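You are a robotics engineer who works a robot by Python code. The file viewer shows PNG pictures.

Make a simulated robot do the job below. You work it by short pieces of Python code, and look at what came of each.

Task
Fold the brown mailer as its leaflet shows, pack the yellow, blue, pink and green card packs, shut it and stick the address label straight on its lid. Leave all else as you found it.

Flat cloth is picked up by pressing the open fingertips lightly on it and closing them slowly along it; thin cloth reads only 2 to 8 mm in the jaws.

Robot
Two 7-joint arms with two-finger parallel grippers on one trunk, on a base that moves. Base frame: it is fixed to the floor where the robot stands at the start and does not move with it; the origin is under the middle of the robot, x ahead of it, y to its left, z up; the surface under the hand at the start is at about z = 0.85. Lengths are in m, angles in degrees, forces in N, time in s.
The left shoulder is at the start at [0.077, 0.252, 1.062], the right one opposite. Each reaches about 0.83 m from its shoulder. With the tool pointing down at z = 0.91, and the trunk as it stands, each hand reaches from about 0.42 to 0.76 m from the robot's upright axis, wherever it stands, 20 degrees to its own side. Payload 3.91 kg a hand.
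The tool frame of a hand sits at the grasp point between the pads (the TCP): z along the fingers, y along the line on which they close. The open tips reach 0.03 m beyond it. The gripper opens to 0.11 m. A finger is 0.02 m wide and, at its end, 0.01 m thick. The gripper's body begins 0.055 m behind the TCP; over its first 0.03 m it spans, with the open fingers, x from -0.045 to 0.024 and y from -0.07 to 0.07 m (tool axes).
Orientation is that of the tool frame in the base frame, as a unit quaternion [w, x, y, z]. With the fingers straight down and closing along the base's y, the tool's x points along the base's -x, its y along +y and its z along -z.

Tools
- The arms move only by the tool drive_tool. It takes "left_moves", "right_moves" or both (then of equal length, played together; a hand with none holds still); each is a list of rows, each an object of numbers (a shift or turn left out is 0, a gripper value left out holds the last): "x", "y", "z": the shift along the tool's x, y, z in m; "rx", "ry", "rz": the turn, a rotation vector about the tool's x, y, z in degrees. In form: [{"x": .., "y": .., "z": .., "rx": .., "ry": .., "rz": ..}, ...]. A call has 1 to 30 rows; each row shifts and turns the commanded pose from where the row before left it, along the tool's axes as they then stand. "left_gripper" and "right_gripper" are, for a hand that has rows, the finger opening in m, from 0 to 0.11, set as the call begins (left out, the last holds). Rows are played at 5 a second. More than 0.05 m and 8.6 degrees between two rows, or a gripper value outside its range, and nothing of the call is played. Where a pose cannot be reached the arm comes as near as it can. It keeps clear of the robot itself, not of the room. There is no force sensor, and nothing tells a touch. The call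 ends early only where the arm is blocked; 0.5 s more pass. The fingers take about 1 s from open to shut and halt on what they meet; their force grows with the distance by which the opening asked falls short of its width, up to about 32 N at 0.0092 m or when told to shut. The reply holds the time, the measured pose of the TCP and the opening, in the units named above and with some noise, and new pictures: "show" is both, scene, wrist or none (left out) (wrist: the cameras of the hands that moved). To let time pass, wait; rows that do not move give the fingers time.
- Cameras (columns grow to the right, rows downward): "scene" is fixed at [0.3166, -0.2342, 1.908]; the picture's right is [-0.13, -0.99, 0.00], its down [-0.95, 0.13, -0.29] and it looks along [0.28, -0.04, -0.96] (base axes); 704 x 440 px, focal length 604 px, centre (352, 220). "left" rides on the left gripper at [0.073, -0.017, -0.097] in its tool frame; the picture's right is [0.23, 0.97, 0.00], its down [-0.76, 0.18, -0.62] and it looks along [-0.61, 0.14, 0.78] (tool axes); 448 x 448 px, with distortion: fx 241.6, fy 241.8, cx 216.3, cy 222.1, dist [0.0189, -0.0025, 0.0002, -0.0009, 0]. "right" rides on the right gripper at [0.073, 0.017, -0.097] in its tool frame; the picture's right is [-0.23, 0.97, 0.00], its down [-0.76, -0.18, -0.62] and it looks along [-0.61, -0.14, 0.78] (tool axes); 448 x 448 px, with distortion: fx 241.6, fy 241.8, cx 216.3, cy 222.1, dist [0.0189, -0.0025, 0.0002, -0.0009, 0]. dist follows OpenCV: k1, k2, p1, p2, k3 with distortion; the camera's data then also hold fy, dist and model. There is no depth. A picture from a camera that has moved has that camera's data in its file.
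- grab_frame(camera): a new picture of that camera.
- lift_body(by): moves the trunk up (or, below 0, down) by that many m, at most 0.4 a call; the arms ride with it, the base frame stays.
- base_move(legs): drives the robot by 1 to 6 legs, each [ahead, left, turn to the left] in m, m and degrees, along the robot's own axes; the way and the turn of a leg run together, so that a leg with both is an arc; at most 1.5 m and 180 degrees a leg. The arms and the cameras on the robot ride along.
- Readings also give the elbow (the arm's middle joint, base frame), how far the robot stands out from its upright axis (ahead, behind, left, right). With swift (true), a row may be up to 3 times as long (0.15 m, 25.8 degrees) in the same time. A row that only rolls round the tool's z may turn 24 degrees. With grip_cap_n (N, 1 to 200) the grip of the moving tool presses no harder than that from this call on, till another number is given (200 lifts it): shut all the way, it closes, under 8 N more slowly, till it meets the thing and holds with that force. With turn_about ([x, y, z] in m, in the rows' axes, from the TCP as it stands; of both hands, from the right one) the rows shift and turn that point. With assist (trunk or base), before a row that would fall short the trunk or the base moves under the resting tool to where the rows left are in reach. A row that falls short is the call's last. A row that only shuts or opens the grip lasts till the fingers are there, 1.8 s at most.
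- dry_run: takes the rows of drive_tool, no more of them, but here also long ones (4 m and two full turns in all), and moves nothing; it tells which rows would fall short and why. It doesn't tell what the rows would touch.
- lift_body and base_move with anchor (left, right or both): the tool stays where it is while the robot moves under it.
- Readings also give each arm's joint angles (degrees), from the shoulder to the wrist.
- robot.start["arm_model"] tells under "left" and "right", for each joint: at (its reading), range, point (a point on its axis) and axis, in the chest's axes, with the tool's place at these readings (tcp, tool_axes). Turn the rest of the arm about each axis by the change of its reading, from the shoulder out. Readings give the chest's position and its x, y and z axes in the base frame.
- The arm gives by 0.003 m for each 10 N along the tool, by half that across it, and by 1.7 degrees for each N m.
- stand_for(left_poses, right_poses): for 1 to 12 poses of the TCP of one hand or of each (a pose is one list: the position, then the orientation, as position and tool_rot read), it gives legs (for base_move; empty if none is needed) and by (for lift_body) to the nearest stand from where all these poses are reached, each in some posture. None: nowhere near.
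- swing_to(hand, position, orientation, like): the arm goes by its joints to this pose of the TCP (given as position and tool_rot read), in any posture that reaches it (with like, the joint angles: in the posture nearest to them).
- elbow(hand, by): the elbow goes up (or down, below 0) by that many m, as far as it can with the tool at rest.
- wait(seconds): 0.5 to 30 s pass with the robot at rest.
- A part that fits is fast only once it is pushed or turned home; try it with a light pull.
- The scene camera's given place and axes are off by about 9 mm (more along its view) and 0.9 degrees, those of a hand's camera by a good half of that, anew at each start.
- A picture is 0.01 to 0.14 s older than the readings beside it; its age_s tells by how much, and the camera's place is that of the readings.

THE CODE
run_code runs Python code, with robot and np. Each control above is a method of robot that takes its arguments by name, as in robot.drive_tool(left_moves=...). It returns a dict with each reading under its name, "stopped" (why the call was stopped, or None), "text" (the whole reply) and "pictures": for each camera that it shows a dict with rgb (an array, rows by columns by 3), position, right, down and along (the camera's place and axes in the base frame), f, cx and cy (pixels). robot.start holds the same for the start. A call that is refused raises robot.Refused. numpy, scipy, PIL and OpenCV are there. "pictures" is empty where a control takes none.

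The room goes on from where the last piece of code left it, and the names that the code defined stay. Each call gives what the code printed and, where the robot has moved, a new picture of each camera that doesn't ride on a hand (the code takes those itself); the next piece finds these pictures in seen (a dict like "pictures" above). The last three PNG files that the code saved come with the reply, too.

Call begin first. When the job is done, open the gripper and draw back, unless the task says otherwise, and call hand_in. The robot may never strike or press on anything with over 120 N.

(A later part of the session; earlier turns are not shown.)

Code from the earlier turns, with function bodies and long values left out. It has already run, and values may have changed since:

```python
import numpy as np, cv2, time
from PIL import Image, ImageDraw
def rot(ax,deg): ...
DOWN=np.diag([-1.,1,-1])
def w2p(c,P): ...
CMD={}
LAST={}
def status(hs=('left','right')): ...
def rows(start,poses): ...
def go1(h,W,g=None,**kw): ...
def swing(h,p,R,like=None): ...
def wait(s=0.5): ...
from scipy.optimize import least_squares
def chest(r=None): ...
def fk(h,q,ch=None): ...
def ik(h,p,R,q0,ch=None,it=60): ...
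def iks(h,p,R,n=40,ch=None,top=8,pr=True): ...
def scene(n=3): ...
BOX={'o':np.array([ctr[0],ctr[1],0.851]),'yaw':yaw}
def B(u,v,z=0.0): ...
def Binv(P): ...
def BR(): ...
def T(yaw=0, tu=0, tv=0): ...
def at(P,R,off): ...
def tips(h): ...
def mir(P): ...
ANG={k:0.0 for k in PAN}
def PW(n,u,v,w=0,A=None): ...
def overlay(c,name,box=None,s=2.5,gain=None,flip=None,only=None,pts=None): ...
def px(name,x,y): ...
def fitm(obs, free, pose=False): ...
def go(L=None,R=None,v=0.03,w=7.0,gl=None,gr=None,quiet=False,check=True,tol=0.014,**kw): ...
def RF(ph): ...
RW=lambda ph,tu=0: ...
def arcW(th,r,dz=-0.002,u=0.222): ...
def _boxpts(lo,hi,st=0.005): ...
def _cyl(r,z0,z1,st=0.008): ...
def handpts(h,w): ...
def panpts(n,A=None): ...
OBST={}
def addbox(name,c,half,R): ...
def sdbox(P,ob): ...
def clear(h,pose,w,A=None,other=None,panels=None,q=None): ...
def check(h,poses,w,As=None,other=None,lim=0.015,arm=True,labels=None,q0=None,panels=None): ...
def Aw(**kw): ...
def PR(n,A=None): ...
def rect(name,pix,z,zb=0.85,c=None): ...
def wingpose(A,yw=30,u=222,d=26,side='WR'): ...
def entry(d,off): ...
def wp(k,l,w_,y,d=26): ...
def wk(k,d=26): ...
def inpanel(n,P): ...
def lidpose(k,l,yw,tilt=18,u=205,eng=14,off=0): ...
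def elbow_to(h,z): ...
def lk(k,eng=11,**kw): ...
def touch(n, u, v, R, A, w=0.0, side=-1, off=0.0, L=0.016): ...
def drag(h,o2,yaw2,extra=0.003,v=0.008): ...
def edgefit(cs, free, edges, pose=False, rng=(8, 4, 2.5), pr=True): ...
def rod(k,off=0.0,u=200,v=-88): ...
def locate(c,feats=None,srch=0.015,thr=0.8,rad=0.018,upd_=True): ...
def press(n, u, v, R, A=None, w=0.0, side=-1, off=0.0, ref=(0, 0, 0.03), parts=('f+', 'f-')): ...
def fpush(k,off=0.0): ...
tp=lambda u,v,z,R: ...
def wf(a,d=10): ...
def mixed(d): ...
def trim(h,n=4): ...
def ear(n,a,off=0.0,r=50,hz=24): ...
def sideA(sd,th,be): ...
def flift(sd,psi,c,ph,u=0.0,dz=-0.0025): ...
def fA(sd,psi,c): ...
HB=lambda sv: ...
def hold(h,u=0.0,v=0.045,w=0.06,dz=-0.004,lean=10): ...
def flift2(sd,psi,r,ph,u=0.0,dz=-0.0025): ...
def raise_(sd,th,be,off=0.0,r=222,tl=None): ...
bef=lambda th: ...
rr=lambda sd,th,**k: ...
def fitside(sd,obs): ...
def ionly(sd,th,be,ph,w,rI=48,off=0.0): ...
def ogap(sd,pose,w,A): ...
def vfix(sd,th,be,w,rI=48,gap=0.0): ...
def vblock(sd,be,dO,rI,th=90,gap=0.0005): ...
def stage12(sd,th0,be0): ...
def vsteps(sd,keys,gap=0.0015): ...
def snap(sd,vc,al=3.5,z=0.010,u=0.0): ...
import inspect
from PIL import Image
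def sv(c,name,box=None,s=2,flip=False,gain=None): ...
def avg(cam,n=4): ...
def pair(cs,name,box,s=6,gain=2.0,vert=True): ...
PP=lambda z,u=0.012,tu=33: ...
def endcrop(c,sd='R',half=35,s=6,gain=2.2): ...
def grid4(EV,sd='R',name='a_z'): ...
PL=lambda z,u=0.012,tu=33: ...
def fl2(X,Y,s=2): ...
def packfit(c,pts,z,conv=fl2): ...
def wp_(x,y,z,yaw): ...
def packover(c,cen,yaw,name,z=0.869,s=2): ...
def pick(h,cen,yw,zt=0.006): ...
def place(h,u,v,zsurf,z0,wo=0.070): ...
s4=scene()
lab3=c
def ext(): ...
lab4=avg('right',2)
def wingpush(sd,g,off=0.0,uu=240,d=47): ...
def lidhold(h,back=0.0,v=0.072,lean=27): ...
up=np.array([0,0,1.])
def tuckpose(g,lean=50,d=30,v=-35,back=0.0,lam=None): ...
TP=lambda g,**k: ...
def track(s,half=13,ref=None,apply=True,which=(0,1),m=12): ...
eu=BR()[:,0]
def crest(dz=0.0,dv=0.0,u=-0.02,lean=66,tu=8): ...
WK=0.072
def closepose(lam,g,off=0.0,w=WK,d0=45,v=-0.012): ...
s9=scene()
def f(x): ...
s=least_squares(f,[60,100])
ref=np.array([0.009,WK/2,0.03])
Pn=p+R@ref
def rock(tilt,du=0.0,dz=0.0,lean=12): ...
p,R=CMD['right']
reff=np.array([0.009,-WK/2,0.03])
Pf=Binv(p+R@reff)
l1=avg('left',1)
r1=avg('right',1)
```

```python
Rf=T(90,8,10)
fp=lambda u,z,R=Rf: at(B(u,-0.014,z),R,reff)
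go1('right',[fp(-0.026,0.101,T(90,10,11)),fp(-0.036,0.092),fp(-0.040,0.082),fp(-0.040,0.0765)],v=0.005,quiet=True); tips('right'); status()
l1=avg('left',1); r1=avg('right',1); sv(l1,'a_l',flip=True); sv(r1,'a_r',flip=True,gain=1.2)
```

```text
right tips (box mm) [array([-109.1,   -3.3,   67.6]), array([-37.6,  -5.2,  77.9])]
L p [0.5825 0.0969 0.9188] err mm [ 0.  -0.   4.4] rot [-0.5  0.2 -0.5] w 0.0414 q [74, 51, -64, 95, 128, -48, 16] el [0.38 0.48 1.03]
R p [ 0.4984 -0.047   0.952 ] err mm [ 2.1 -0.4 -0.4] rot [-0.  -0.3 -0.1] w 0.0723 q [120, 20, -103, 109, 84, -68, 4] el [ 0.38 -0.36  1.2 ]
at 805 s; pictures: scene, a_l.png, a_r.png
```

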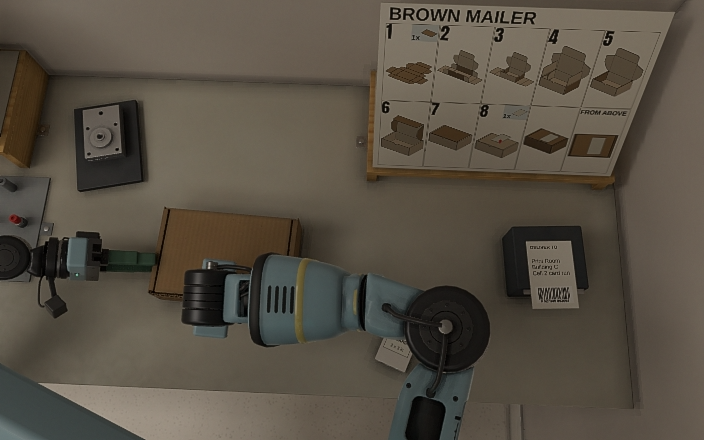

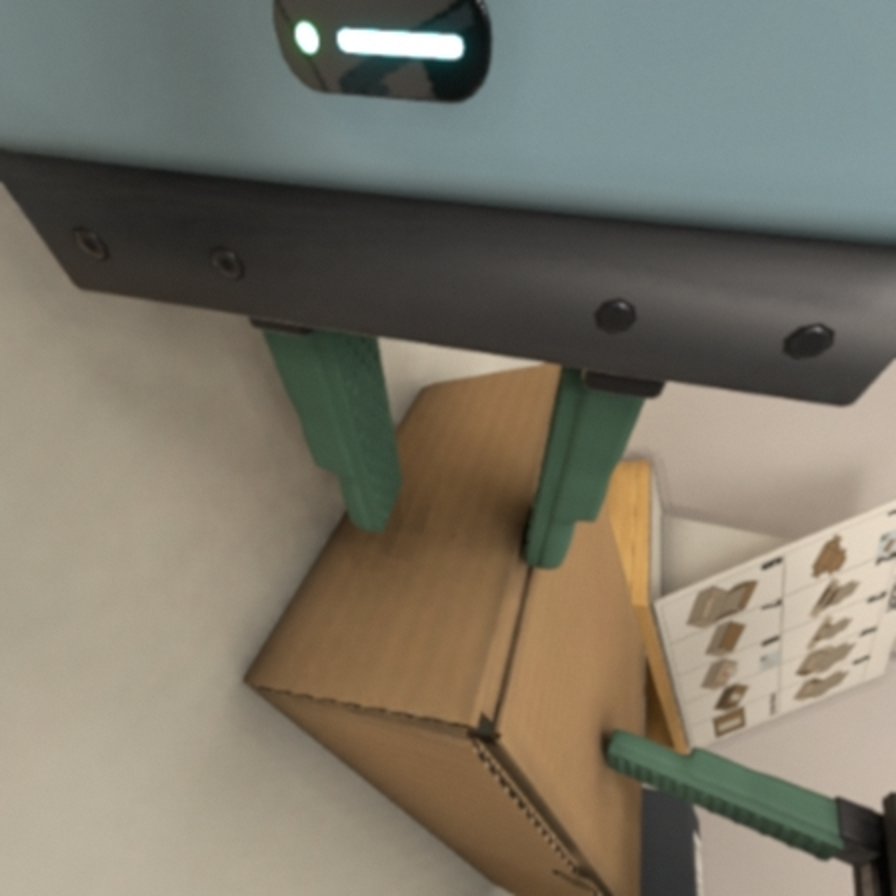

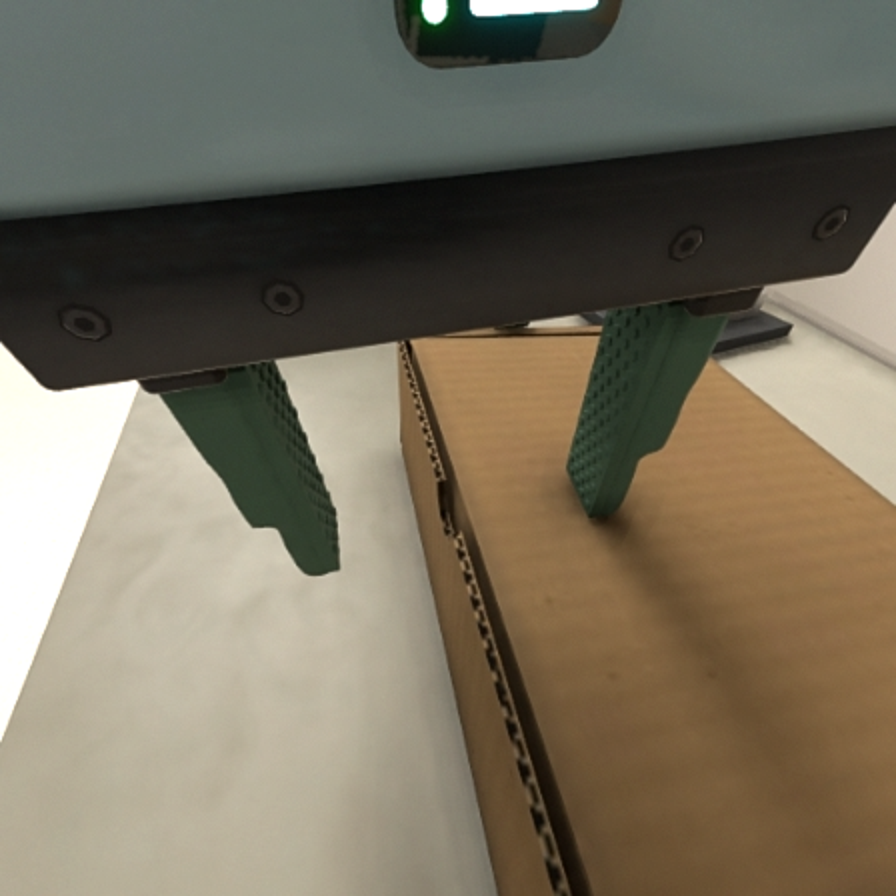

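```python
go1('right',[fp(-0.040,0.073)],v=0.002,quiet=True); tips('right'); status(['right'])
la=avg('left',2)
go1('right',[fp(-0.040,0.082),fp(-0.040,0.12)],v=0.006,quiet=True)
lb=avg('left',2); wait(5); lc=avg('left',2)
pair([la,lb,lc],'a_l',(110,20,230,190),s=4,gain=1.5,vert=False)
r1=avg('right',1); sv(r1,'a_r',flip=True,gain=1.2)
```

```text
right tips (box mm) [array([-111.6,   -2.9,   64.9]), array([-40. ,  -4.8,  75.2])]
R p [ 0.4961 -0.0461  0.9493] err mm [-0.2  0.5  0.4] rot [-0.  -0.3 -0.1] w 0.0723 q [120, 20, -103, 109, 83, -68, 4] el [ 0.38 -0.36  1.2 ]
at 812 s; pictures: scene, a_l.png, a_r.png
```

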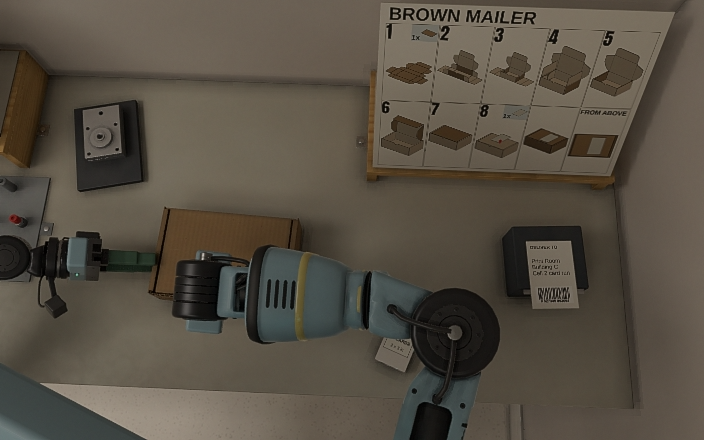

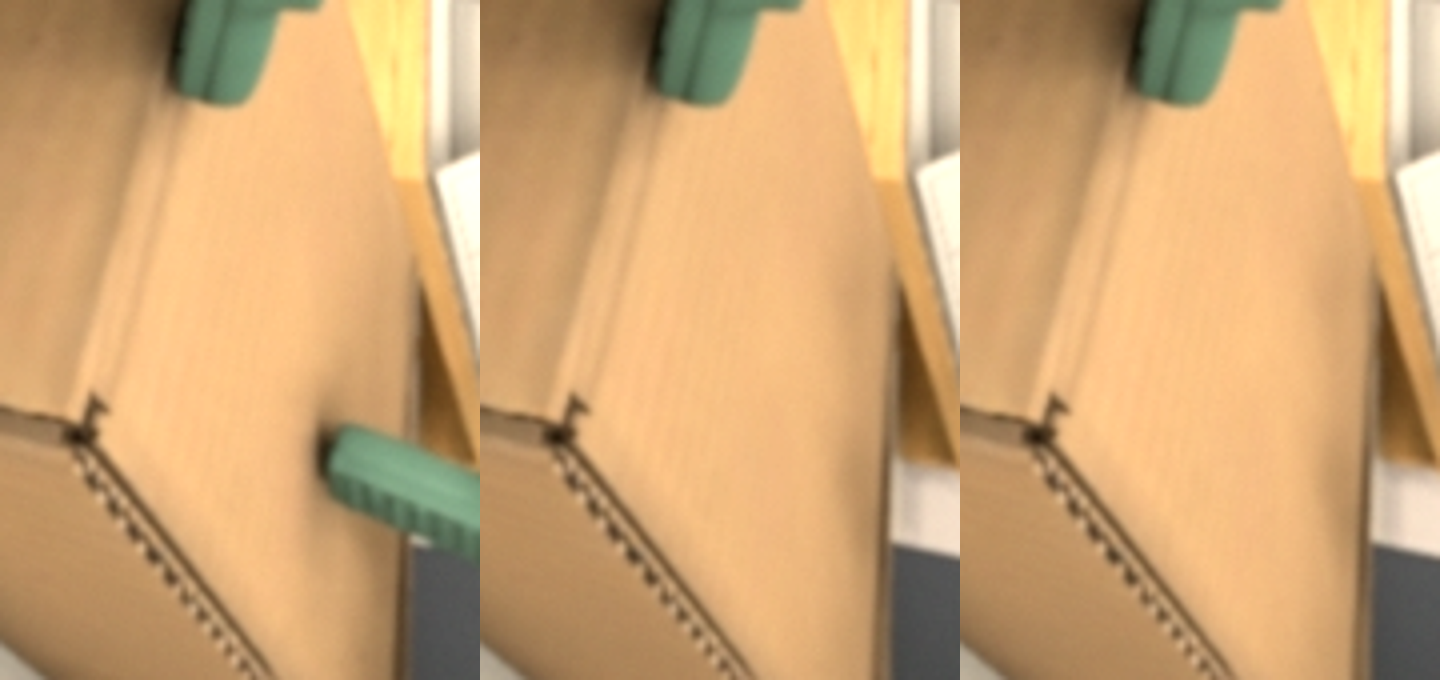

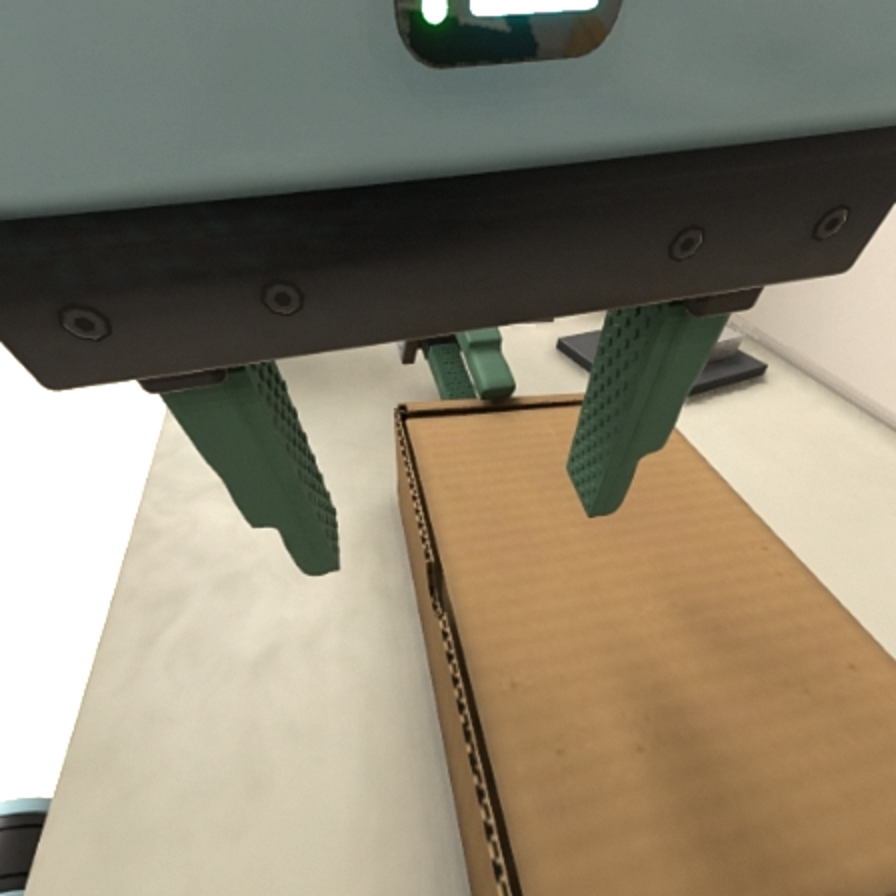

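```python
ANG.update(lid=94.5,tuck=86)
go1('left',[crest(0.015,0.003),crest(0.05,0.05)],v=0.015,quiet=True)
go1('left',[tp(-0.03,0.24,0.16,T(0,10,-15))],quiet=True,w=8)
go1('right',[tp(-0.06,-0.10,0.16,T(60,8,5)),tp(-0.02,-0.30,0.17,T(0,10,0))],g=0.10,quiet=True,w=8)
Rl=rot('z',-15)@rot('y',-35)@DOWN
go1('right',[(np.array([0.60,-0.56,1.04]),Rl)],quiet=True,w=8); status(); ext()
lf=avg('right',4); sv(lf,'a_r',flip=True,gain=1.3)
s10=scene(); sv(s10,'a_s',box=(110,170,340,340),s=4.5,gain=1.5)
```

```text
L p [0.5925 0.1968 1.0366] err mm [-0.2  0.9 -1.9] rot [ 0.3  0.  -0.1] w 0.0399 q [108, 57, -73, 109, 93, -84, 50] el [0.4  0.5  1.15]
R p [ 0.6016 -0.5602  1.0425] err mm [ 1.6 -0.2  2.5] rot [-0.3  0.1  0.1] w 0.1005 q [124, 66, -100, 82, 80, -59, 26] el [ 0.19 -0.54  1.19]
[0.66, 0.28, 0.589, 0.608] [ 0.188 -0.542  1.194]
at 822 s; pictures: scene, a_r.png, a_s.png
```

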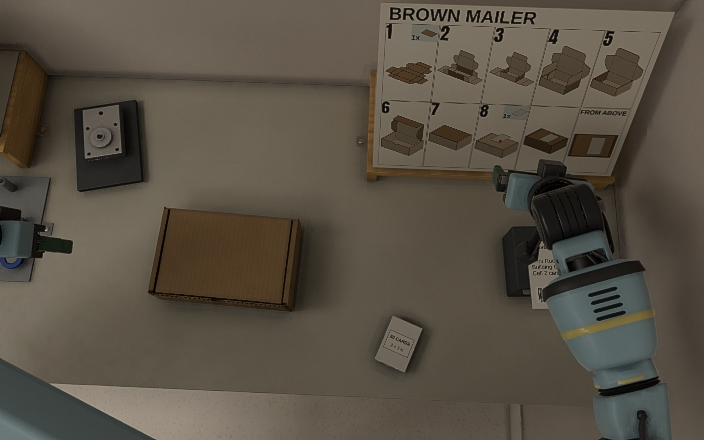

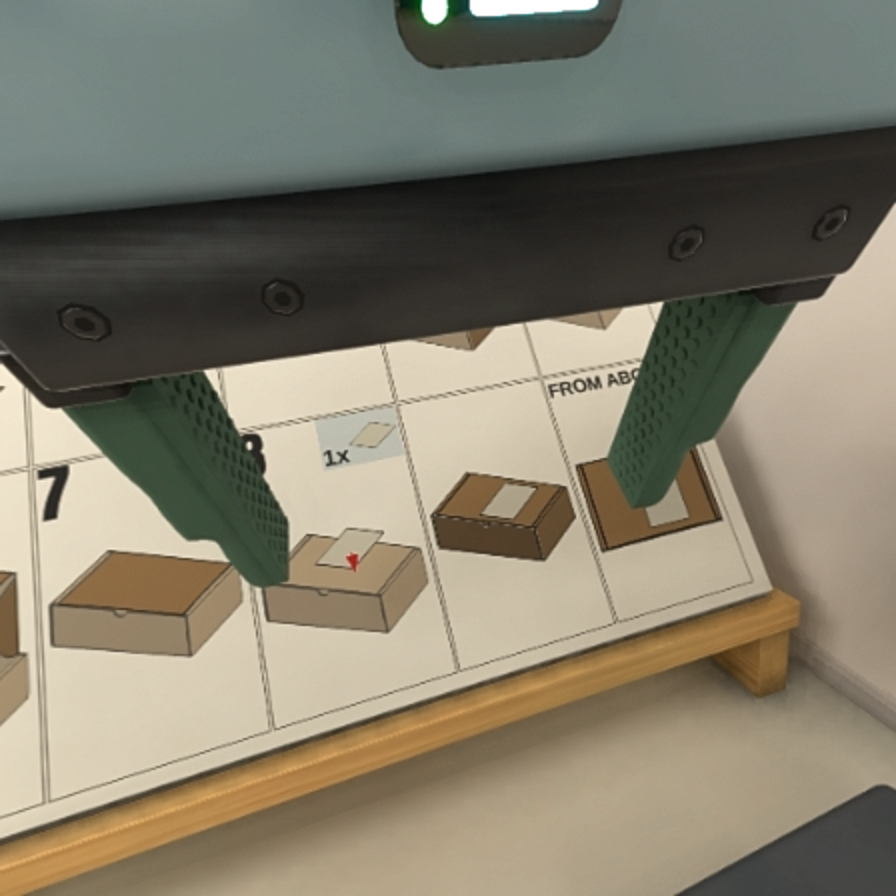

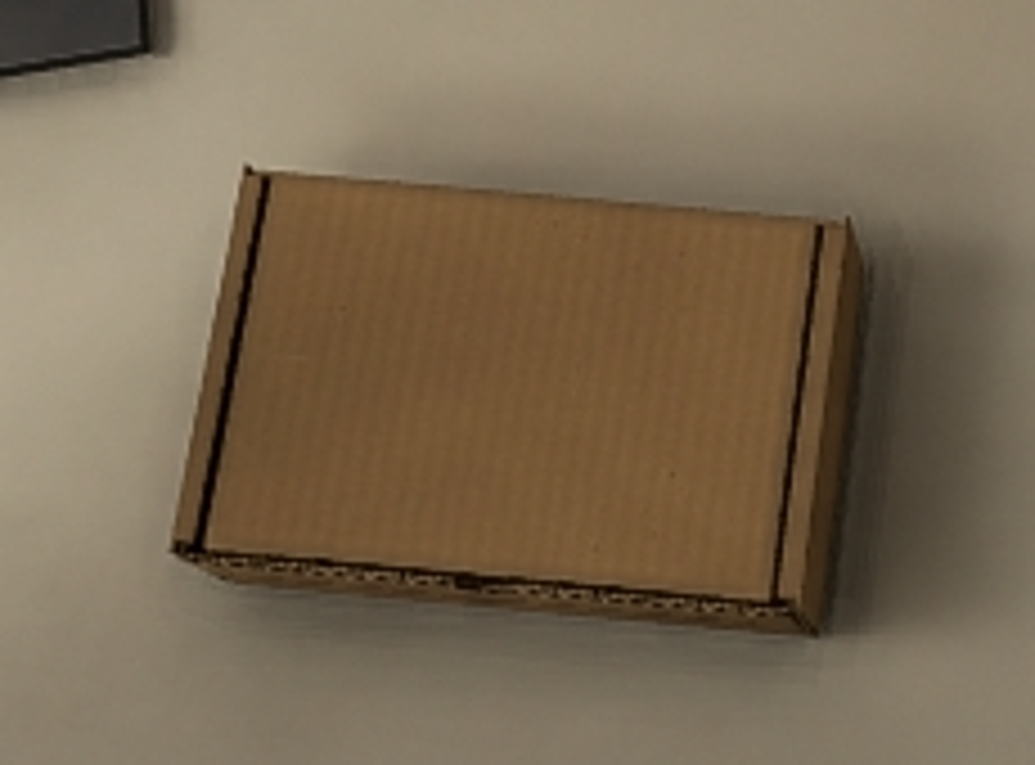

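```python
go1('right',[(np.array([0.61,-0.615,1.03]),rot('z',-22)@rot('y',-35)@DOWN)],quiet=True,w=8); ext()
lf=avg('right',5); sv(lf,'a_r',flip=True,gain=1.3)
```

```text
[0.685, 0.28, 0.588, 0.617] [ 0.204 -0.535  1.189]
at 822 s; pictures: scene, a_r.png
```

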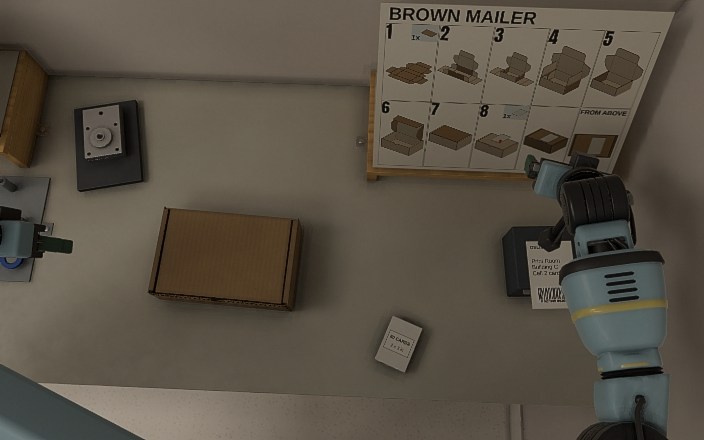

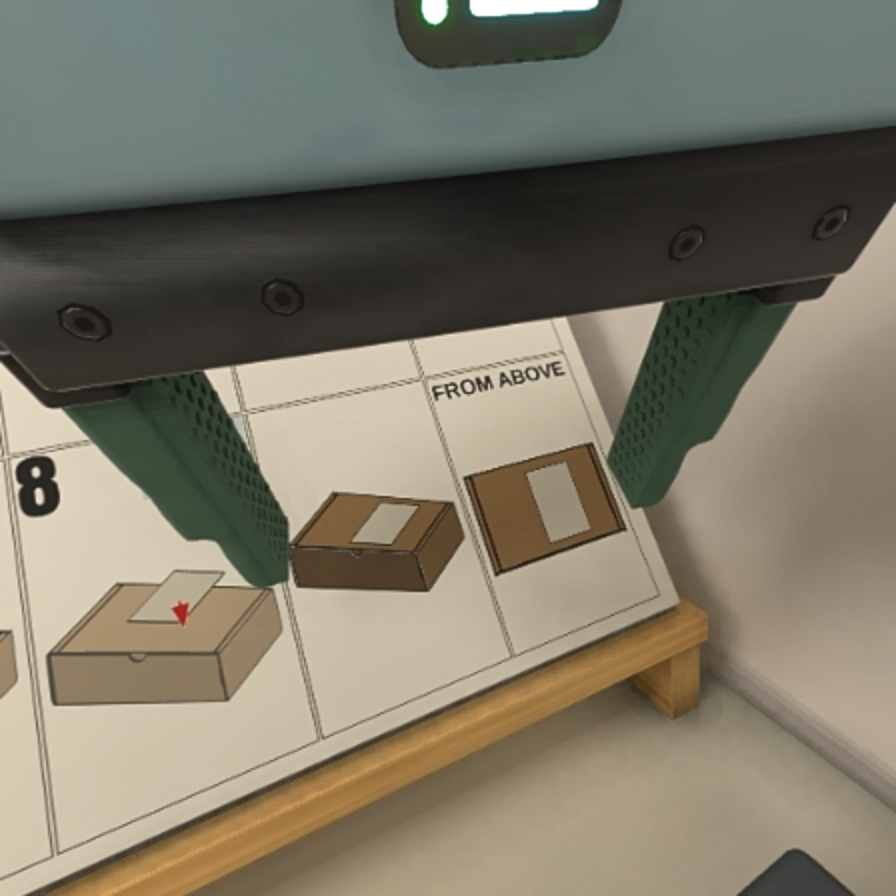

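```python
src=np.float32([fl2(465,477),fl2(593,442),fl2(626,529),fl2(497,575)])
dst=np.float32([(40,40),(40+236*4,40),(40+236*4,40+152*4),(40,40+152*4)])
Hm=cv2.getPerspectiveTransform(src,dst)
im=cv2.warpPerspective(lf['rgb'],Hm,(1024,690),flags=cv2.INTER_CUBIC); Image.fromarray(np.clip(im*1.4,0,255).astype(np.uint8)).save('a_z.png')
q=cv2.perspectiveTransform(np.float32([[fl2(526,473),fl2(565,461),fl2(591,531),fl2(551,544)]]),Hm)[0]; print((q-40)/4-[118,76])
go1('right',[(np.array([0.52,-0.58,1.04]),rot('z',-12)@rot('y',-10)@DOWN),(np.array([0.475,-0.59,1.0]),rot('z',-12)@rot('y',-8)@DOWN)],quiet=True,w=8,g=0.11); ext()
lab5=avg('right',3); sv(lab5,'a_r',flip=True,gain=1.1)
```

```text
[[-18.9222 -56.5225]
 [ 54.7928 -58.0053]
 [ 55.4331  60.7493]
 [-18.6628  59.4577]]
[0.547, 0.28, 0.588, 0.624] [ 0.141 -0.552  1.19 ]
at 824 s; pictures: scene, a_z.png, a_r.png
```

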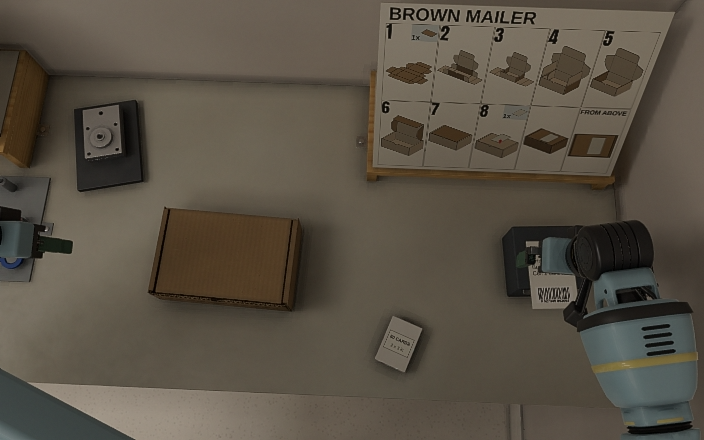

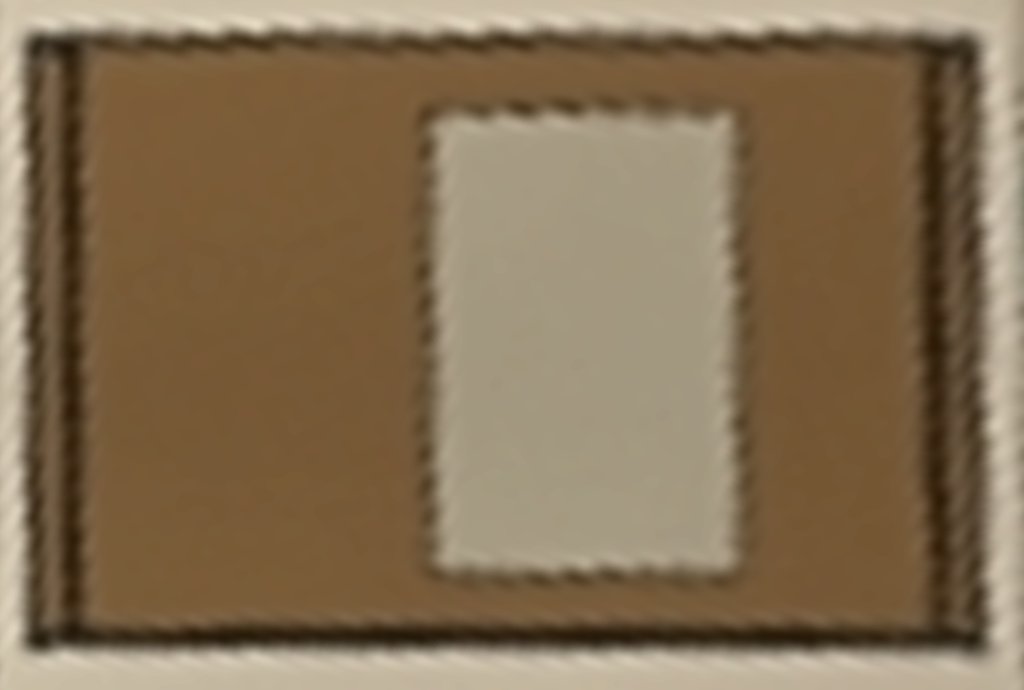

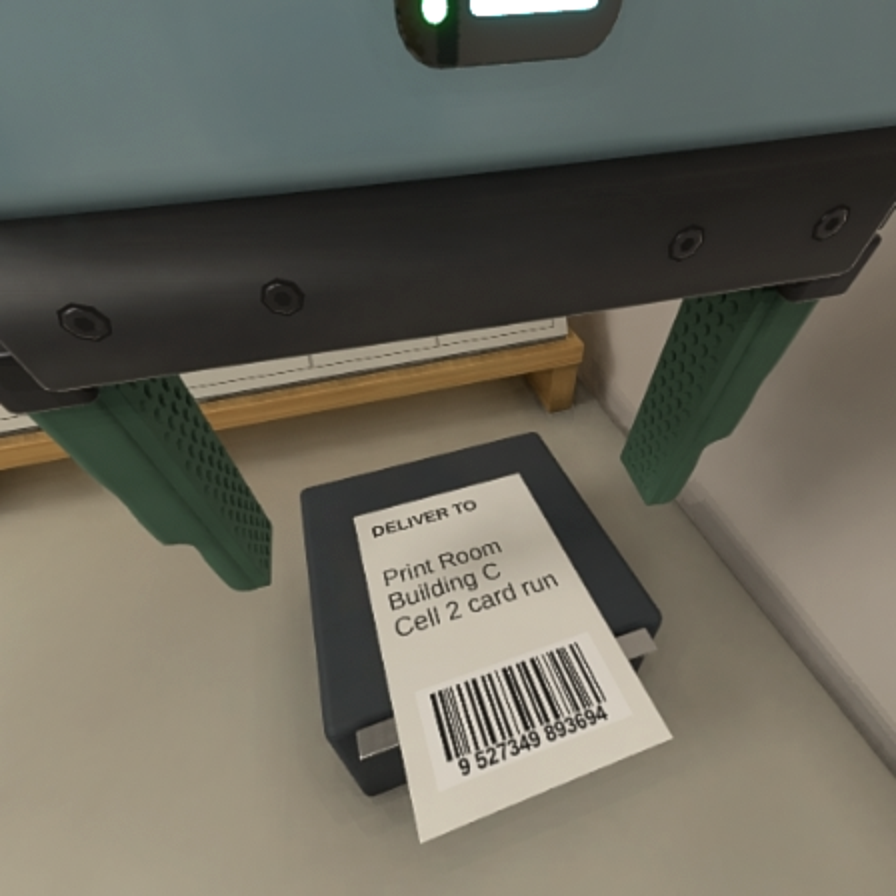

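```python
def tr(obs):
    def f(X): return np.ravel([np.ravel(w2p(c,X))-p for c,p in obs])
    s=least_squares(f,[0.45,-0.6,0.91]); return s.x,np.abs(s.fun).max()
sc=lambda X,Y:(480+(X+0.5)/4-0.5,200+(Y+0.5)/4-0.5)
LC={}
LC['FL']=tr([(lab5,fl2(354,517)),(lab3,fl2(326,355)),(s4,sc(183,165))])
LC['FR']=tr([(lab5,fl2(521,474)),(s4,sc(364,164))])
LC['NR']=tr([(lab5,fl2(672,739)),(lab3,fl2(534,455)),(lab4,fl2(334,397)),(s4,sc(396,432))])
LC['NL']=tr([(lab5,fl2(420,843)),(lab3,fl2(386,508)),(lab4,fl2(114,465)),(s4,sc(210,436))])
LC['barL']=tr([(lab5,fl2(360,757)),(lab3,fl2(346,480)),(lab4,fl2(82,432))])
LC['barR']=tr([(lab5,fl2(657,646)),(lab3,fl2(532,417))])
LC['footL']=tr([(lab5,fl2(367,795)),(lab3,fl2(352,541)),(lab4,fl2(155,520))])
for k,v_ in LC.items(): print(k,np.round(v_[0],4),round(v_[1],1))
zl=np.mean([LC['NL'][0][2],LC['NR'][0][2]])
for z in (zl-0.003,zl,zl+0.003): packfit(lab5,[(354,517),(521,474),(672,739),(420,843)],z)
```

```text
FL [ 0.534  -0.5639  0.9297] 0.9
FR [ 0.525  -0.6395  0.9283] 0.4
NR [ 0.4131 -0.6256  0.9282] 1.2
NL [ 0.4219 -0.5504  0.9289] 1.5
barL [ 0.4485 -0.5413  0.9251] 1.1
barR [ 0.437  -0.6417  0.9257] 0.1
footL [ 0.4573 -0.5343  0.8555] 1.4
centre [ 0.4751 -0.5954  0.9256] L 115.2 W 77.4 yaw -7.1
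centre [ 0.4737 -0.5947  0.9286] L 113.1 W 76.0 yaw -7.1
centre [ 0.4722 -0.594   0.9316] L 110.9 W 74.6 yaw -7.1
at 824 s; pictures: none, as the robot has not moved
```

```python
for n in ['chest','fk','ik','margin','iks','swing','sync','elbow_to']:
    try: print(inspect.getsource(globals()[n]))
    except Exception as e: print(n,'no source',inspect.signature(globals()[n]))
print({k:LAST[k] for k in ('robot x, y, heading','chest position','chest axes','trunk travel left (down, up)')})
print([ (j['range']) for j in robot.start['arm_model']['right']['joints']] if 'joints' in robot.start['arm_model']['right'] else robot.start['arm_model']['right'].keys())
track(s10,m=14); print(BOX)
```

```text
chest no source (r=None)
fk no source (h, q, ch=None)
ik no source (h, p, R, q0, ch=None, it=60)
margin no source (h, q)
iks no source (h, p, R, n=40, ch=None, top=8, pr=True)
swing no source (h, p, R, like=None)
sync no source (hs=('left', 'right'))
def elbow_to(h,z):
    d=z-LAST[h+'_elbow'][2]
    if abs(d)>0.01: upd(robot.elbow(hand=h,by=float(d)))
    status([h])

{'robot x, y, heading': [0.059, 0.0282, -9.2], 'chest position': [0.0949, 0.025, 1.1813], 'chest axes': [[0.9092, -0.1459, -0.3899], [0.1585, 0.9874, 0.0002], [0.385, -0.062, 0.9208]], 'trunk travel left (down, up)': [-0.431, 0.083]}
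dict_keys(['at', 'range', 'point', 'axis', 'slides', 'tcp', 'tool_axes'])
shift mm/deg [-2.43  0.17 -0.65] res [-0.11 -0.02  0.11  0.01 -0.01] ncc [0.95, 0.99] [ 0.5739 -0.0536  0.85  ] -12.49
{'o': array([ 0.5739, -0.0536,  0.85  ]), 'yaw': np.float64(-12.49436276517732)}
at 824 s; pictures: none, as the robot has not moved
```

```python
print(robot.start['arm_model']['right']['range']); print(chest())
LZ=0.9286; LYAW=-7.1; LCEN=np.array([0.4737,-0.5947,LZ])
def levelR(yaw,s,pitch=0):
    z=rot('z',yaw)@rot('y',pitch)@np.array([1.,0,0]); y=rot('z',yaw)@rot('y',pitch)@np.array([0,0,s*1.]); return np.column_stack([np.cross(y,z),y,z])
ex_=rot('z',LYAW)[:,0]
PINCH=LCEN-ex_*(0.0565-0.017)
OBST['disp']=(np.array([0.503,-0.599,0.8885]),np.array([0.058,0.064,0.0385]),rot('z',LYAW))
for s in (1,-1):
    for phi in (0,-15):
        R=levelR(LYAW+phi,s); p,R=at(PINCH,R,(0,0,0.03))
        print('s',s,'phi',phi,'camera side',np.round(R[:,0],2)); sol=iks('right',p,R,n=40,top=5)
```

```text
[[-66.0, 170.0], [-23.0, 147.0], [-147.0, 147.0], [2.0, 144.0], [-164.0, 164.0], [-115.0, 115.0], [-172.0, 172.0]]
(array([0.0949, 0.025 , 1.1813]), array([[ 0.9092,  0.1585,  0.385 ],
       [-0.1459,  0.9874, -0.062 ],
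       [-0.3899,  0.0002,  0.9208]]))
s 1 phi 0 camera side [ 0.12  0.99 -0.  ]
[ 39  95 -69 105  97  54  79] margin 39 elbow [ 0.03 -0.56  1.18]
[ -1  32  34 105 111 -22  19] margin 39 elbow [-0.05 -0.4   0.91]
[ 14  96 -47 105  98  57  79] margin 39 elbow [ 0.04 -0.56  1.18]
[-11 101 -27 105 102  63  81] margin 39 elbow [ 0.07 -0.56  1.2 ]
[-17  53  24 105  37  13 110] margin 39 elbow [-0.07 -0.48  1.01]
s 1 phi -15 camera side [ 0.38  0.93 -0.  ]
[ 10  93 -40 113 121  63  58] margin 31 elbow [ 0.04 -0.56  1.17]
[ 40  92 -68 113 120  61  57] margin 31 elbow [ 0.04 -0.56  1.16]
[-25  68  14 113 115  39  42] margin 31 elbow [-0.04 -0.52  1.07]
[  3  21  33 113  55 -16  65] margin 31 elbow [-0.03 -0.35  0.88]
[-15  98 -18 113 122  67  61] margin 31 elbow [ 0.06 -0.56  1.18]
s -1 phi 0 camera side [-0.12 -0.99 -0.  ]
[  45   94  -74  105   96   53 -101] margin 39 elbow [ 0.03 -0.56  1.17]
[  19   96  -51  105   98   56 -101] margin 39 elbow [ 0.04 -0.56  1.18]
[-19  55  23 105  47  15 -79] margin 39 elbow [-0.07 -0.49  1.02]
[  6  23  40 105 -82  34  25] margin 39 elbow [-0.01 -0.36  0.88]
[ 14  96 -46 105 -81 -57  79] margin 39 elbow [ 0.04 -0.56  1.18]
s -1 phi -15 camera side [-0.38 -0.93 -0.  ]
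[  21   93  -50  113  120   62 -123] margin 31 elbow [ 0.04 -0.56  1.16]
[  51   92  -79  113  120   61 -123] margin 31 elbow [ 0.03 -0.56  1.16]
[   2   22   33  113 -126   15   66] margin 31 elbow [-0.03 -0.35  0.88]
[ -1  26  30 113  40 -11 -95] margin 31 elbow [-0.04 -0.37  0.9 ]
[ 16  93 -46 113 -60 -62  58] margin 31 elbow [ 0.04 -0.56  1.17]
at 824 s; pictures: none, as the robot has not moved
```

```python
ev=BR()[:,1]; eu=BR()[:,0]
Rp=levelR(BOX['yaw'],1,6); PLACE=at(B(-0.0355,-0.018,0.089),Rp,(0,0,0.03))
HOVER=(PLACE[0]+up*0.06,Rp); BACK=(PLACE[0]-eu*0.05+up*0.005,Rp)
LP=tp(0.035,-0.018,0.076,T(-90,0,-25))
c0,R0c=chest(); base0=np.array([0.059,0.0282,0]); 
def chest_at(ah,le,turn,dz=0):
    Rb=rot('z',-9.2); Rt=rot('z',turn); b=base0+Rb@np.array([ah,le,0])
    return (b+Rt@(c0-base0)+[0,0,dz],Rt@R0c)
import io,contextlib
def best(h,pose,ch,q0s):
    out=[]
    for q0 in q0s:
        r=ik(h,pose[0],pose[1],np.array(q0,float),ch)
        out.append(r)
    return out
print(ik('right',PLACE[0],PLACE[1],np.array([39,95,-69,105,97,54,79.])))
for st in [(0,0,0),(-0.1,0,0),(-0.1,0.1,0),(-0.15,0.05,0),(-0.15,0.15,-10),(-0.2,0.05,0)]:
    ch=chest_at(*st); print('stand',st)
    iks('right',BACK[0],BACK[1],n=25,ch=ch,top=3); print(' left'); iks('left',LP[0],LP[1],n=15,ch=ch,top=1)
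```

```text
(array([ 51.673 ,  13.3604, -74.6391, 116.505 , 129.5063,  89.6794, -18.8092]), np.float64(6.99451253614423e-05))
stand (0, 0, 0)
[ 39  10 -71 122 119  86 -27] margin 22 elbow [ 0.17 -0.27  0.86]
[ 31   7 -64 122 -65 -78 149] margin 22 elbow [ 0.13 -0.25  0.84]
[ 13  -4 -50 122 -72 -57 140] margin 19 elbow [ 0.04 -0.17  0.85]
 left
[ 99  16 -76  77 -91  76 144] margin 28 elbow [0.48 0.28 1.1 ]
stand (-0.1, 0, 0)
[ 41   4 -55 110 126  71 -30] margin 27 elbow [ 0.09 -0.23  0.86]
[ 33  -2 -47 110 -59 -62 144] margin 21 elbow [ 0.06 -0.19  0.85]
[ 24 -11 -39 110 118  50 -44] margin 12 elbow [ 0.02 -0.14  0.85]
 left
[106  -3 -80  29 -80  77 115] margin 20 elbow [0.37 0.19 1.14]
stand (-0.1, 0.1, 0)
[ 27   9 -36 121 132  55 -42] margin 23 elbow [ 0.03 -0.15  0.84]
[ 18  -7 -25 121 -45 -42 121] margin 16 elbow [-0.   -0.06  0.84]
[ 12 -22 -15 121 145  30 -82] margin 1 elbow [-0.02  0.02  0.87]
 left
stand (-0.15, 0.05, 0)
[ 34   0 -37 108 130  54 -41] margin 23 elbow [ 0.02 -0.15  0.85]
[ 22 -23 -19 108 -49 -32 113] margin 0 elbow [-0.02 -0.02  0.87]
[ 67  22 -76 108 -35 -83 172] margin 0 elbow [ 0.14 -0.28  0.95]
 left
stand (-0.15, 0.15, -10)
[ 42  11 -42 108 144  50 -38] margin 20 elbow [ 0.01 -0.14  0.87]
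[ 32  -3 -27 108 -33 -40 121] margin 20 elbow [-0.01 -0.05  0.85]
[ 28 -12 -20 108 152  34 -75] margin 11 elbow [-0.01  0.01  0.85]
 left
stand (-0.2, 0.05, 0)
[ 43   0 -37  99 133  52 -37] margin 23 elbow [ 0.02 -0.15  0.87]
[  88   21  -96   99  -20  -84 -170] margin 2 elbow [ 0.16 -0.28  1.04]
[ 31 -23 -15  99 -48 -31 115] margin 0 elbow [-0.02 -0.02  0.88]
 left
at 824 s; pictures: none, as the robot has not moved
```

```python
go1('right',[(np.array([0.47,-0.56,1.04]),CMD['right'][1]),(np.array([0.50,-0.42,1.08]),rot('z',-8)@rot('y',-35)@DOWN)],quiet=True,w=8,g=0.04); status(['right'])
qa=np.array(LAST['right_joint angles'],float)
MID=(np.array([0.47,-0.42,1.06]),levelR(LYAW,1,15))
qb,e=ik('right',MID[0],MID[1],np.array([70,80,-90,110,100,50,60.])); print(np.round(qb),e)
for t in np.linspace(0,1,9):
    r=fk('right',qa*(1-t)+qb*t); print(np.round(r[0],3),np.round(r[1][:,2],2),np.round(r[2][3],2) if len(r)>2 else '')
```

```text
R p [ 0.5022 -0.4195  1.0822] err mm [2.2 0.5 2.2] rot [ 0.  -0.  -0.2] w 0.0403 q [123, 76, -89, 120, 73, -73, 46] el [ 0.13 -0.55  1.19]
[ 12. 112. -14. 139. 164.  47.  32.] 3.558388394689128e-05
[ 0.503 -0.42   1.082] [ 0.57 -0.08 -0.82] [ 0.13 -0.56  1.19]
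[ 0.49  -0.376  1.056] [ 0.59  0.23 -0.78] [ 0.11 -0.56  1.17]
[ 0.477 -0.347  1.054] [ 0.62  0.45 -0.64] [ 0.08 -0.56  1.16]
[ 0.469 -0.336  1.067] [ 0.69  0.55 -0.47] [ 0.05 -0.56  1.17]
[ 0.467 -0.341  1.083] [ 0.78  0.54 -0.31] [ 0.03 -0.56  1.18]
[ 0.469 -0.358  1.095] [ 0.88  0.44 -0.21] [ 0.03 -0.56  1.21]
[ 0.474 -0.38   1.097] [ 0.95  0.28 -0.16] [ 0.03 -0.55  1.23]
[ 0.475 -0.403  1.085] [ 0.98  0.08 -0.19] [ 0.05 -0.55  1.26]
[ 0.47 -0.42  1.06] [ 0.96 -0.12 -0.26] [ 0.08 -0.54  1.28]
at 826 s; pictures: scene
```

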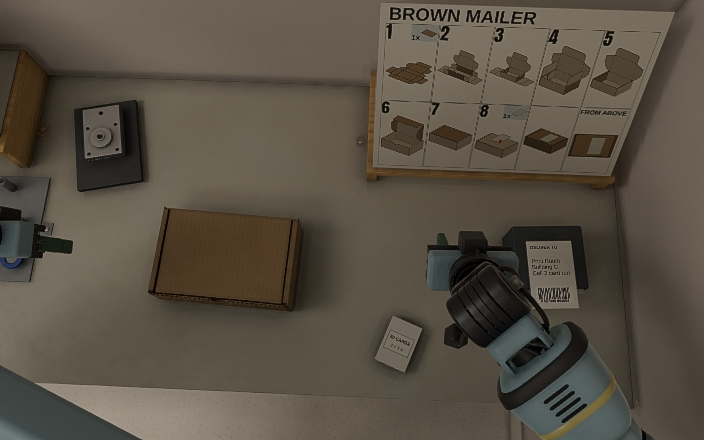

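```python
MID=(np.array([0.54,-0.46,1.03]),levelR(LYAW,1,8))
qb,e=ik('right',MID[0],MID[1],np.array([45,70,-70,105,100,55,60.])); print(np.round(qb),e)
for t in np.linspace(0,1,9):
    r=fk('right',qa*(1-t)+qb*t); print(np.round(r[0],3),np.round(r[1][:,2],2),np.round(r[2][3],2))
```

```text
[ 65.  82. -60. 121. 162.  36.  10.] 2.5462443431202976e-06
[ 0.503 -0.42   1.082] [ 0.57 -0.08 -0.82] [ 0.13 -0.56  1.19]
[ 0.506 -0.368  1.063] [ 0.58  0.22 -0.79] [ 0.13 -0.56  1.18]
[ 0.507 -0.327  1.062] [ 0.59  0.46 -0.66] [ 0.12 -0.56  1.17]
[ 0.513 -0.304  1.073] [ 0.64  0.6  -0.48] [ 0.12 -0.56  1.16]
[ 0.523 -0.301  1.087] [ 0.72  0.64 -0.28] [ 0.11 -0.56  1.15]
[ 0.536 -0.32   1.095] [ 0.82  0.56 -0.12] [ 0.1  -0.56  1.14]
[ 0.548 -0.357  1.09 ] [ 0.92  0.38 -0.03] [ 0.09 -0.56  1.14]
[ 0.552 -0.407  1.068] [ 0.99  0.14 -0.04] [ 0.09 -0.56  1.13]
[ 0.54 -0.46  1.03] [ 0.98 -0.12 -0.14] [ 0.08 -0.56  1.13]
at 826 s; pictures: none, as the robot has not moved
```

```python
MID=(np.array([0.53,-0.50,1.0]),levelR(LYAW,1,8))
sol=iks('right',MID[0],MID[1],n=60,top=12)
```

```text
[ 17  54   5 115  19 -26 126] margin 29 elbow [ 0.04 -0.5   0.98]
[ -21  114    3  115  -43  -48 -121] margin 29 elbow [ 0.14 -0.55  1.25]
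[ 30  16  27 115  44 -50  67] margin 29 elbow [ 0.12 -0.34  0.86]
[  36    6   34  115 -137   59 -125] margin 27 elbow [ 0.16 -0.29  0.86]
[  26   25   21  115 -138   43 -102] margin 26 elbow [ 0.09 -0.38  0.88]
[-29 101  21 115 140  39  44] margin 24 elbow [ 0.1  -0.56  1.19]
[  96   85  -98  115  -35  -32 -150] margin 22 elbow [ 0.07 -0.56  1.15]
[  75   85  -76  115  -33  -31 -153] margin 19 elbow [ 0.07 -0.56  1.14]
[ 79  85 -80 115 146  32  28] margin 18 elbow [ 0.07 -0.56  1.14]
[ 47  -7  47 115  39 -71  40] margin 16 elbow [ 0.23 -0.23  0.88]
[ 52  84 -52 115 149  30  23] margin 15 elbow [ 0.06 -0.56  1.13]
[  52   84  -52  115  -31  -30 -157] margin 15 elbow [ 0.06 -0.56  1.13]
at 826 s; pictures: none, as the robot has not moved
```

```python
RP=levelR(LYAW,1,0); PIN=at(PINCH,RP,(0,0,0.03))
MID=(PIN[0]-ex_*0.02+up*0.06+np.array([0,0.02,0]),levelR(LYAW,1,10))
qb,e=ik('right',MID[0],MID[1],np.array([60,92,-85,108,110,45,65.])); print(np.round(qb),e)
for t in np.linspace(0,1,9):
    q=qa*(1-t)+qb*t; r=fk('right',q); print(np.round(r[0],3),np.round(r[1][:,2],2),np.round(r[2][3],2),end=' '); check('right',[(r[0],r[1])],0.04,q0=q,lim=0.07)
```

```text
[ 62. 109. -83. 121. 106.  35.  72.] 6.232935783722122e-06
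[ 0.503 -0.42   1.082] [ 0.57 -0.08 -0.82] [ 0.13 -0.56  1.19] 0 q [123  76 -89 120  73 -73  46] m24 arm/rightwall:54
[ 0.5   -0.41   1.044] [ 0.6   0.09 -0.8 ] [ 0.11 -0.56  1.18] 0 q [116  80 -88 120  77 -59  49] m24 arm/rightwall:47
[ 0.493 -0.406  1.016] [ 0.64  0.23 -0.73] [ 0.08 -0.56  1.17] 0 q [108  84 -87 120  81 -46  52] m24 arm/rightwall:42
[ 0.484 -0.411  0.997] [ 0.7   0.3  -0.64] [ 0.06 -0.56  1.16] 0 q [100  88 -87 120  86 -32  55] m23 arm/rightwall:40
[ 0.473 -0.426  0.985] [ 0.78  0.32 -0.54] [ 0.04 -0.56  1.17] 0 q [ 93  92 -86 120  90 -19  59] m23 arm/rightwall:39 body/disp:69
[ 0.459 -0.45   0.978] [ 0.85  0.28 -0.44] [ 0.02 -0.56  1.18] 0 q [ 85  96 -85 120  94  -5  62] m23 arm/rightwall:40 f-/disp:60 body/disp:65
[ 0.44  -0.483  0.976] [ 0.92  0.18 -0.35] [-0.   -0.55  1.19] 0 q [ 78 100 -84 120  98   8  65] m23 f-/disp:37 arm/rightwall:44
[ 0.415 -0.522  0.979] [ 0.96  0.04 -0.26] [-0.02 -0.55  1.21] 0 q [ 70 105 -83 120 102  22  68] m23 f-/disp:23 arm/rightwall:49 f+/disp:64
[ 0.385 -0.564  0.989] [ 0.98 -0.12 -0.17] [-0.02 -0.54  1.23] 0 q [ 62 109 -83 121 106  35  72] m23 f-/disp:48 arm/rightwall:57
at 826 s; pictures: none, as the robot has not moved
```

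```python
MID=(np.array([0.39,-0.555,1.015]),levelR(LYAW-5,1,22))
qb,e=ik('right',MID[0],MID[1],np.array([70,105,-85,120,106,25,70.])); print(np.round(qb),e)
for t in np.linspace(0,1,9):
    q=qa*(1-t)+qb*t; r=fk('right',q); print(np.round(r[0],3),end=' '); check('right',[(r[0],r[1])],0.04,q0=q,lim=0.07)
```

```text
[ 60. 114. -70. 128. 147.  23.  41.] 9.524261899139229e-05
[ 0.503 -0.42   1.082] 0 q [123  76 -89 120  73 -73  46] m24 arm/rightwall:54
[ 0.488 -0.399  1.047] 0 q [115  81 -87 121  82 -61  45] m23 arm/rightwall:46
[ 0.473 -0.385  1.027] 0 q [107  86 -84 122  92 -49  44] m22 arm/rightwall:41
[ 0.461 -0.383  1.02 ] 0 q [ 99  90 -82 123 101 -37  44] m21 arm/rightwall:38
[ 0.452 -0.395  1.018] 0 q [ 91  95 -79 124 110 -25  43] m20 arm/rightwall:38
[ 0.444 -0.42   1.019] 0 q [ 84 100 -77 125 119 -13  42] m19 arm/rightwall:41
[ 0.433 -0.458  1.018] 0 q [ 76 105 -75 126 129  -1  42] m18 arm/rightwall:46
[ 0.416 -0.505  1.017] 0 q [ 68 109 -72 127 138  11  41] m17 arm/rightwall:54 f-/disp:57
[ 0.39  -0.555  1.015] 0 q [ 60 114 -70 128 147  23  41] m16 arm/rightwall:64 f-/disp:65
at 826 s; pictures: none, as the robot has not moved
```

```python
swing('right',MID[0],MID[1],like=[float(x) for x in qb]); status(['right']); ext()
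PRE=(PIN[0]-ex_*0.04,RP)
Rp=levelR(BOX['yaw'],1,0)
carry=[(PRE[0]+up*0.04,levelR(LYAW,1,10)),PRE,PIN,(PIN[0]+up*0.02,RP),(PIN[0]+up*0.05+ex_*0.0,RP),(np.array([0.48,-0.40,0.985]),RP),(np.array([0.51,-0.22,0.985]),Rp),(PLACE[0]+up*0.045,Rp),PLACE,BACK]
print(robot.dry_run(right_moves=rows(CMD['right'],carry))['text'][:1200])
```

```text
R p [ 0.3891 -0.5556  1.015 ] err mm [-0.9 -0.6  0. ] rot [ 0.2 -0.1  0. ] w 0.0403 q [60, 114, -70, 128, 146, 23, 42] el [-0.03 -0.53  1.27]
R p [ 0.3891 -0.5556  1.015 ] err mm [-0.9 -0.6  0. ] rot [ 0.2 -0.1  0. ] w 0.0403 q [60, 114, -70, 128, 146, 23, 42] el [-0.03 -0.53  1.27]
[0.537, 0.28, 0.588, 0.632] [-0.033 -0.527  1.266]
every row is in reach
at 829 s; pictures: scene
```

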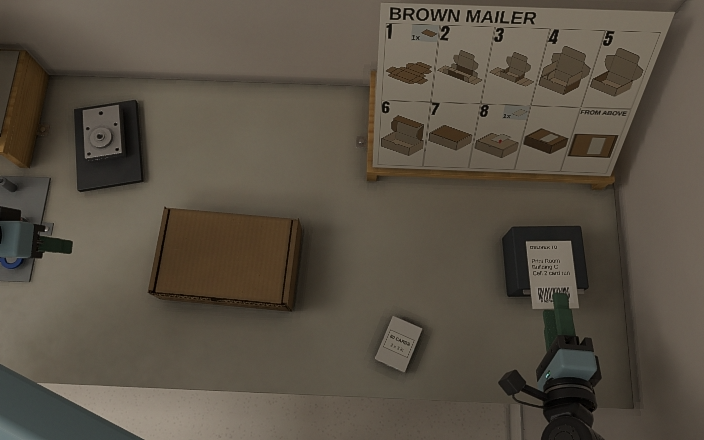

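```python
go1('right',[(PRE[0]+up*0.045,levelR(LYAW,1,10)),(PRE[0]+up*0.015,RP)],g=0.03,quiet=True,v=0.02,w=5); ext()
trim('right',2)
go1('right',[PRE],v=0.005,quiet=True); status(['right']); ext()
def labover(c,name,cen=None,yaw=None,z=None,R=None,s=2,gain=1.2):
    im=Image.fromarray(np.clip(c['rgb']*gain,0,255).astype(np.uint8)).resize((c['rgb'].shape[1]*s,c['rgb'].shape[0]*s),Image.BICUBIC); d=ImageDraw.Draw(im)
    Rz=rot('z',yaw) if R is None else R
    Q=[cen+Rz@np.array([a*0.0565,b*0.038,0]) for a,b in ((1,1),(1,-1),(-1,-1),(-1,1),(1,1))]
    for a,b in zip(Q[:-1],Q[1:]):
        for t in np.linspace(0,1,25):
            x,y=(np.ravel(w2p(c,a*(1-t)+b*t))+0.5)*s; d.ellipse((x-1,y-1,x+1,y+1),fill=(255,0,0))
    (im.rotate(180) if c['rgb'].shape[1]==448 else im).save(name+'.png')
c=avg('right',2); labover(c,'a_r',LCEN,LYAW)
```

```text
[0.537, 0.28, 0.588, 0.644] [-0.014 -0.548  1.188]
trim right [-0.7 -0.2 -1. ] [0.18 0.05 0.05]
R p [ 0.3653 -0.5812  0.9305] err mm [ 0.3 -0.   1.9] rot [-0.3  0.1 -0. ] w 0.0299 q [75, 99, -106, 109, 92, 54, 79] el [-0.   -0.55  1.18]
[0.537, 0.28, 0.588, 0.645] [-0.003 -0.552  1.18 ]
at 833 s; pictures: scene, a_r.png
```

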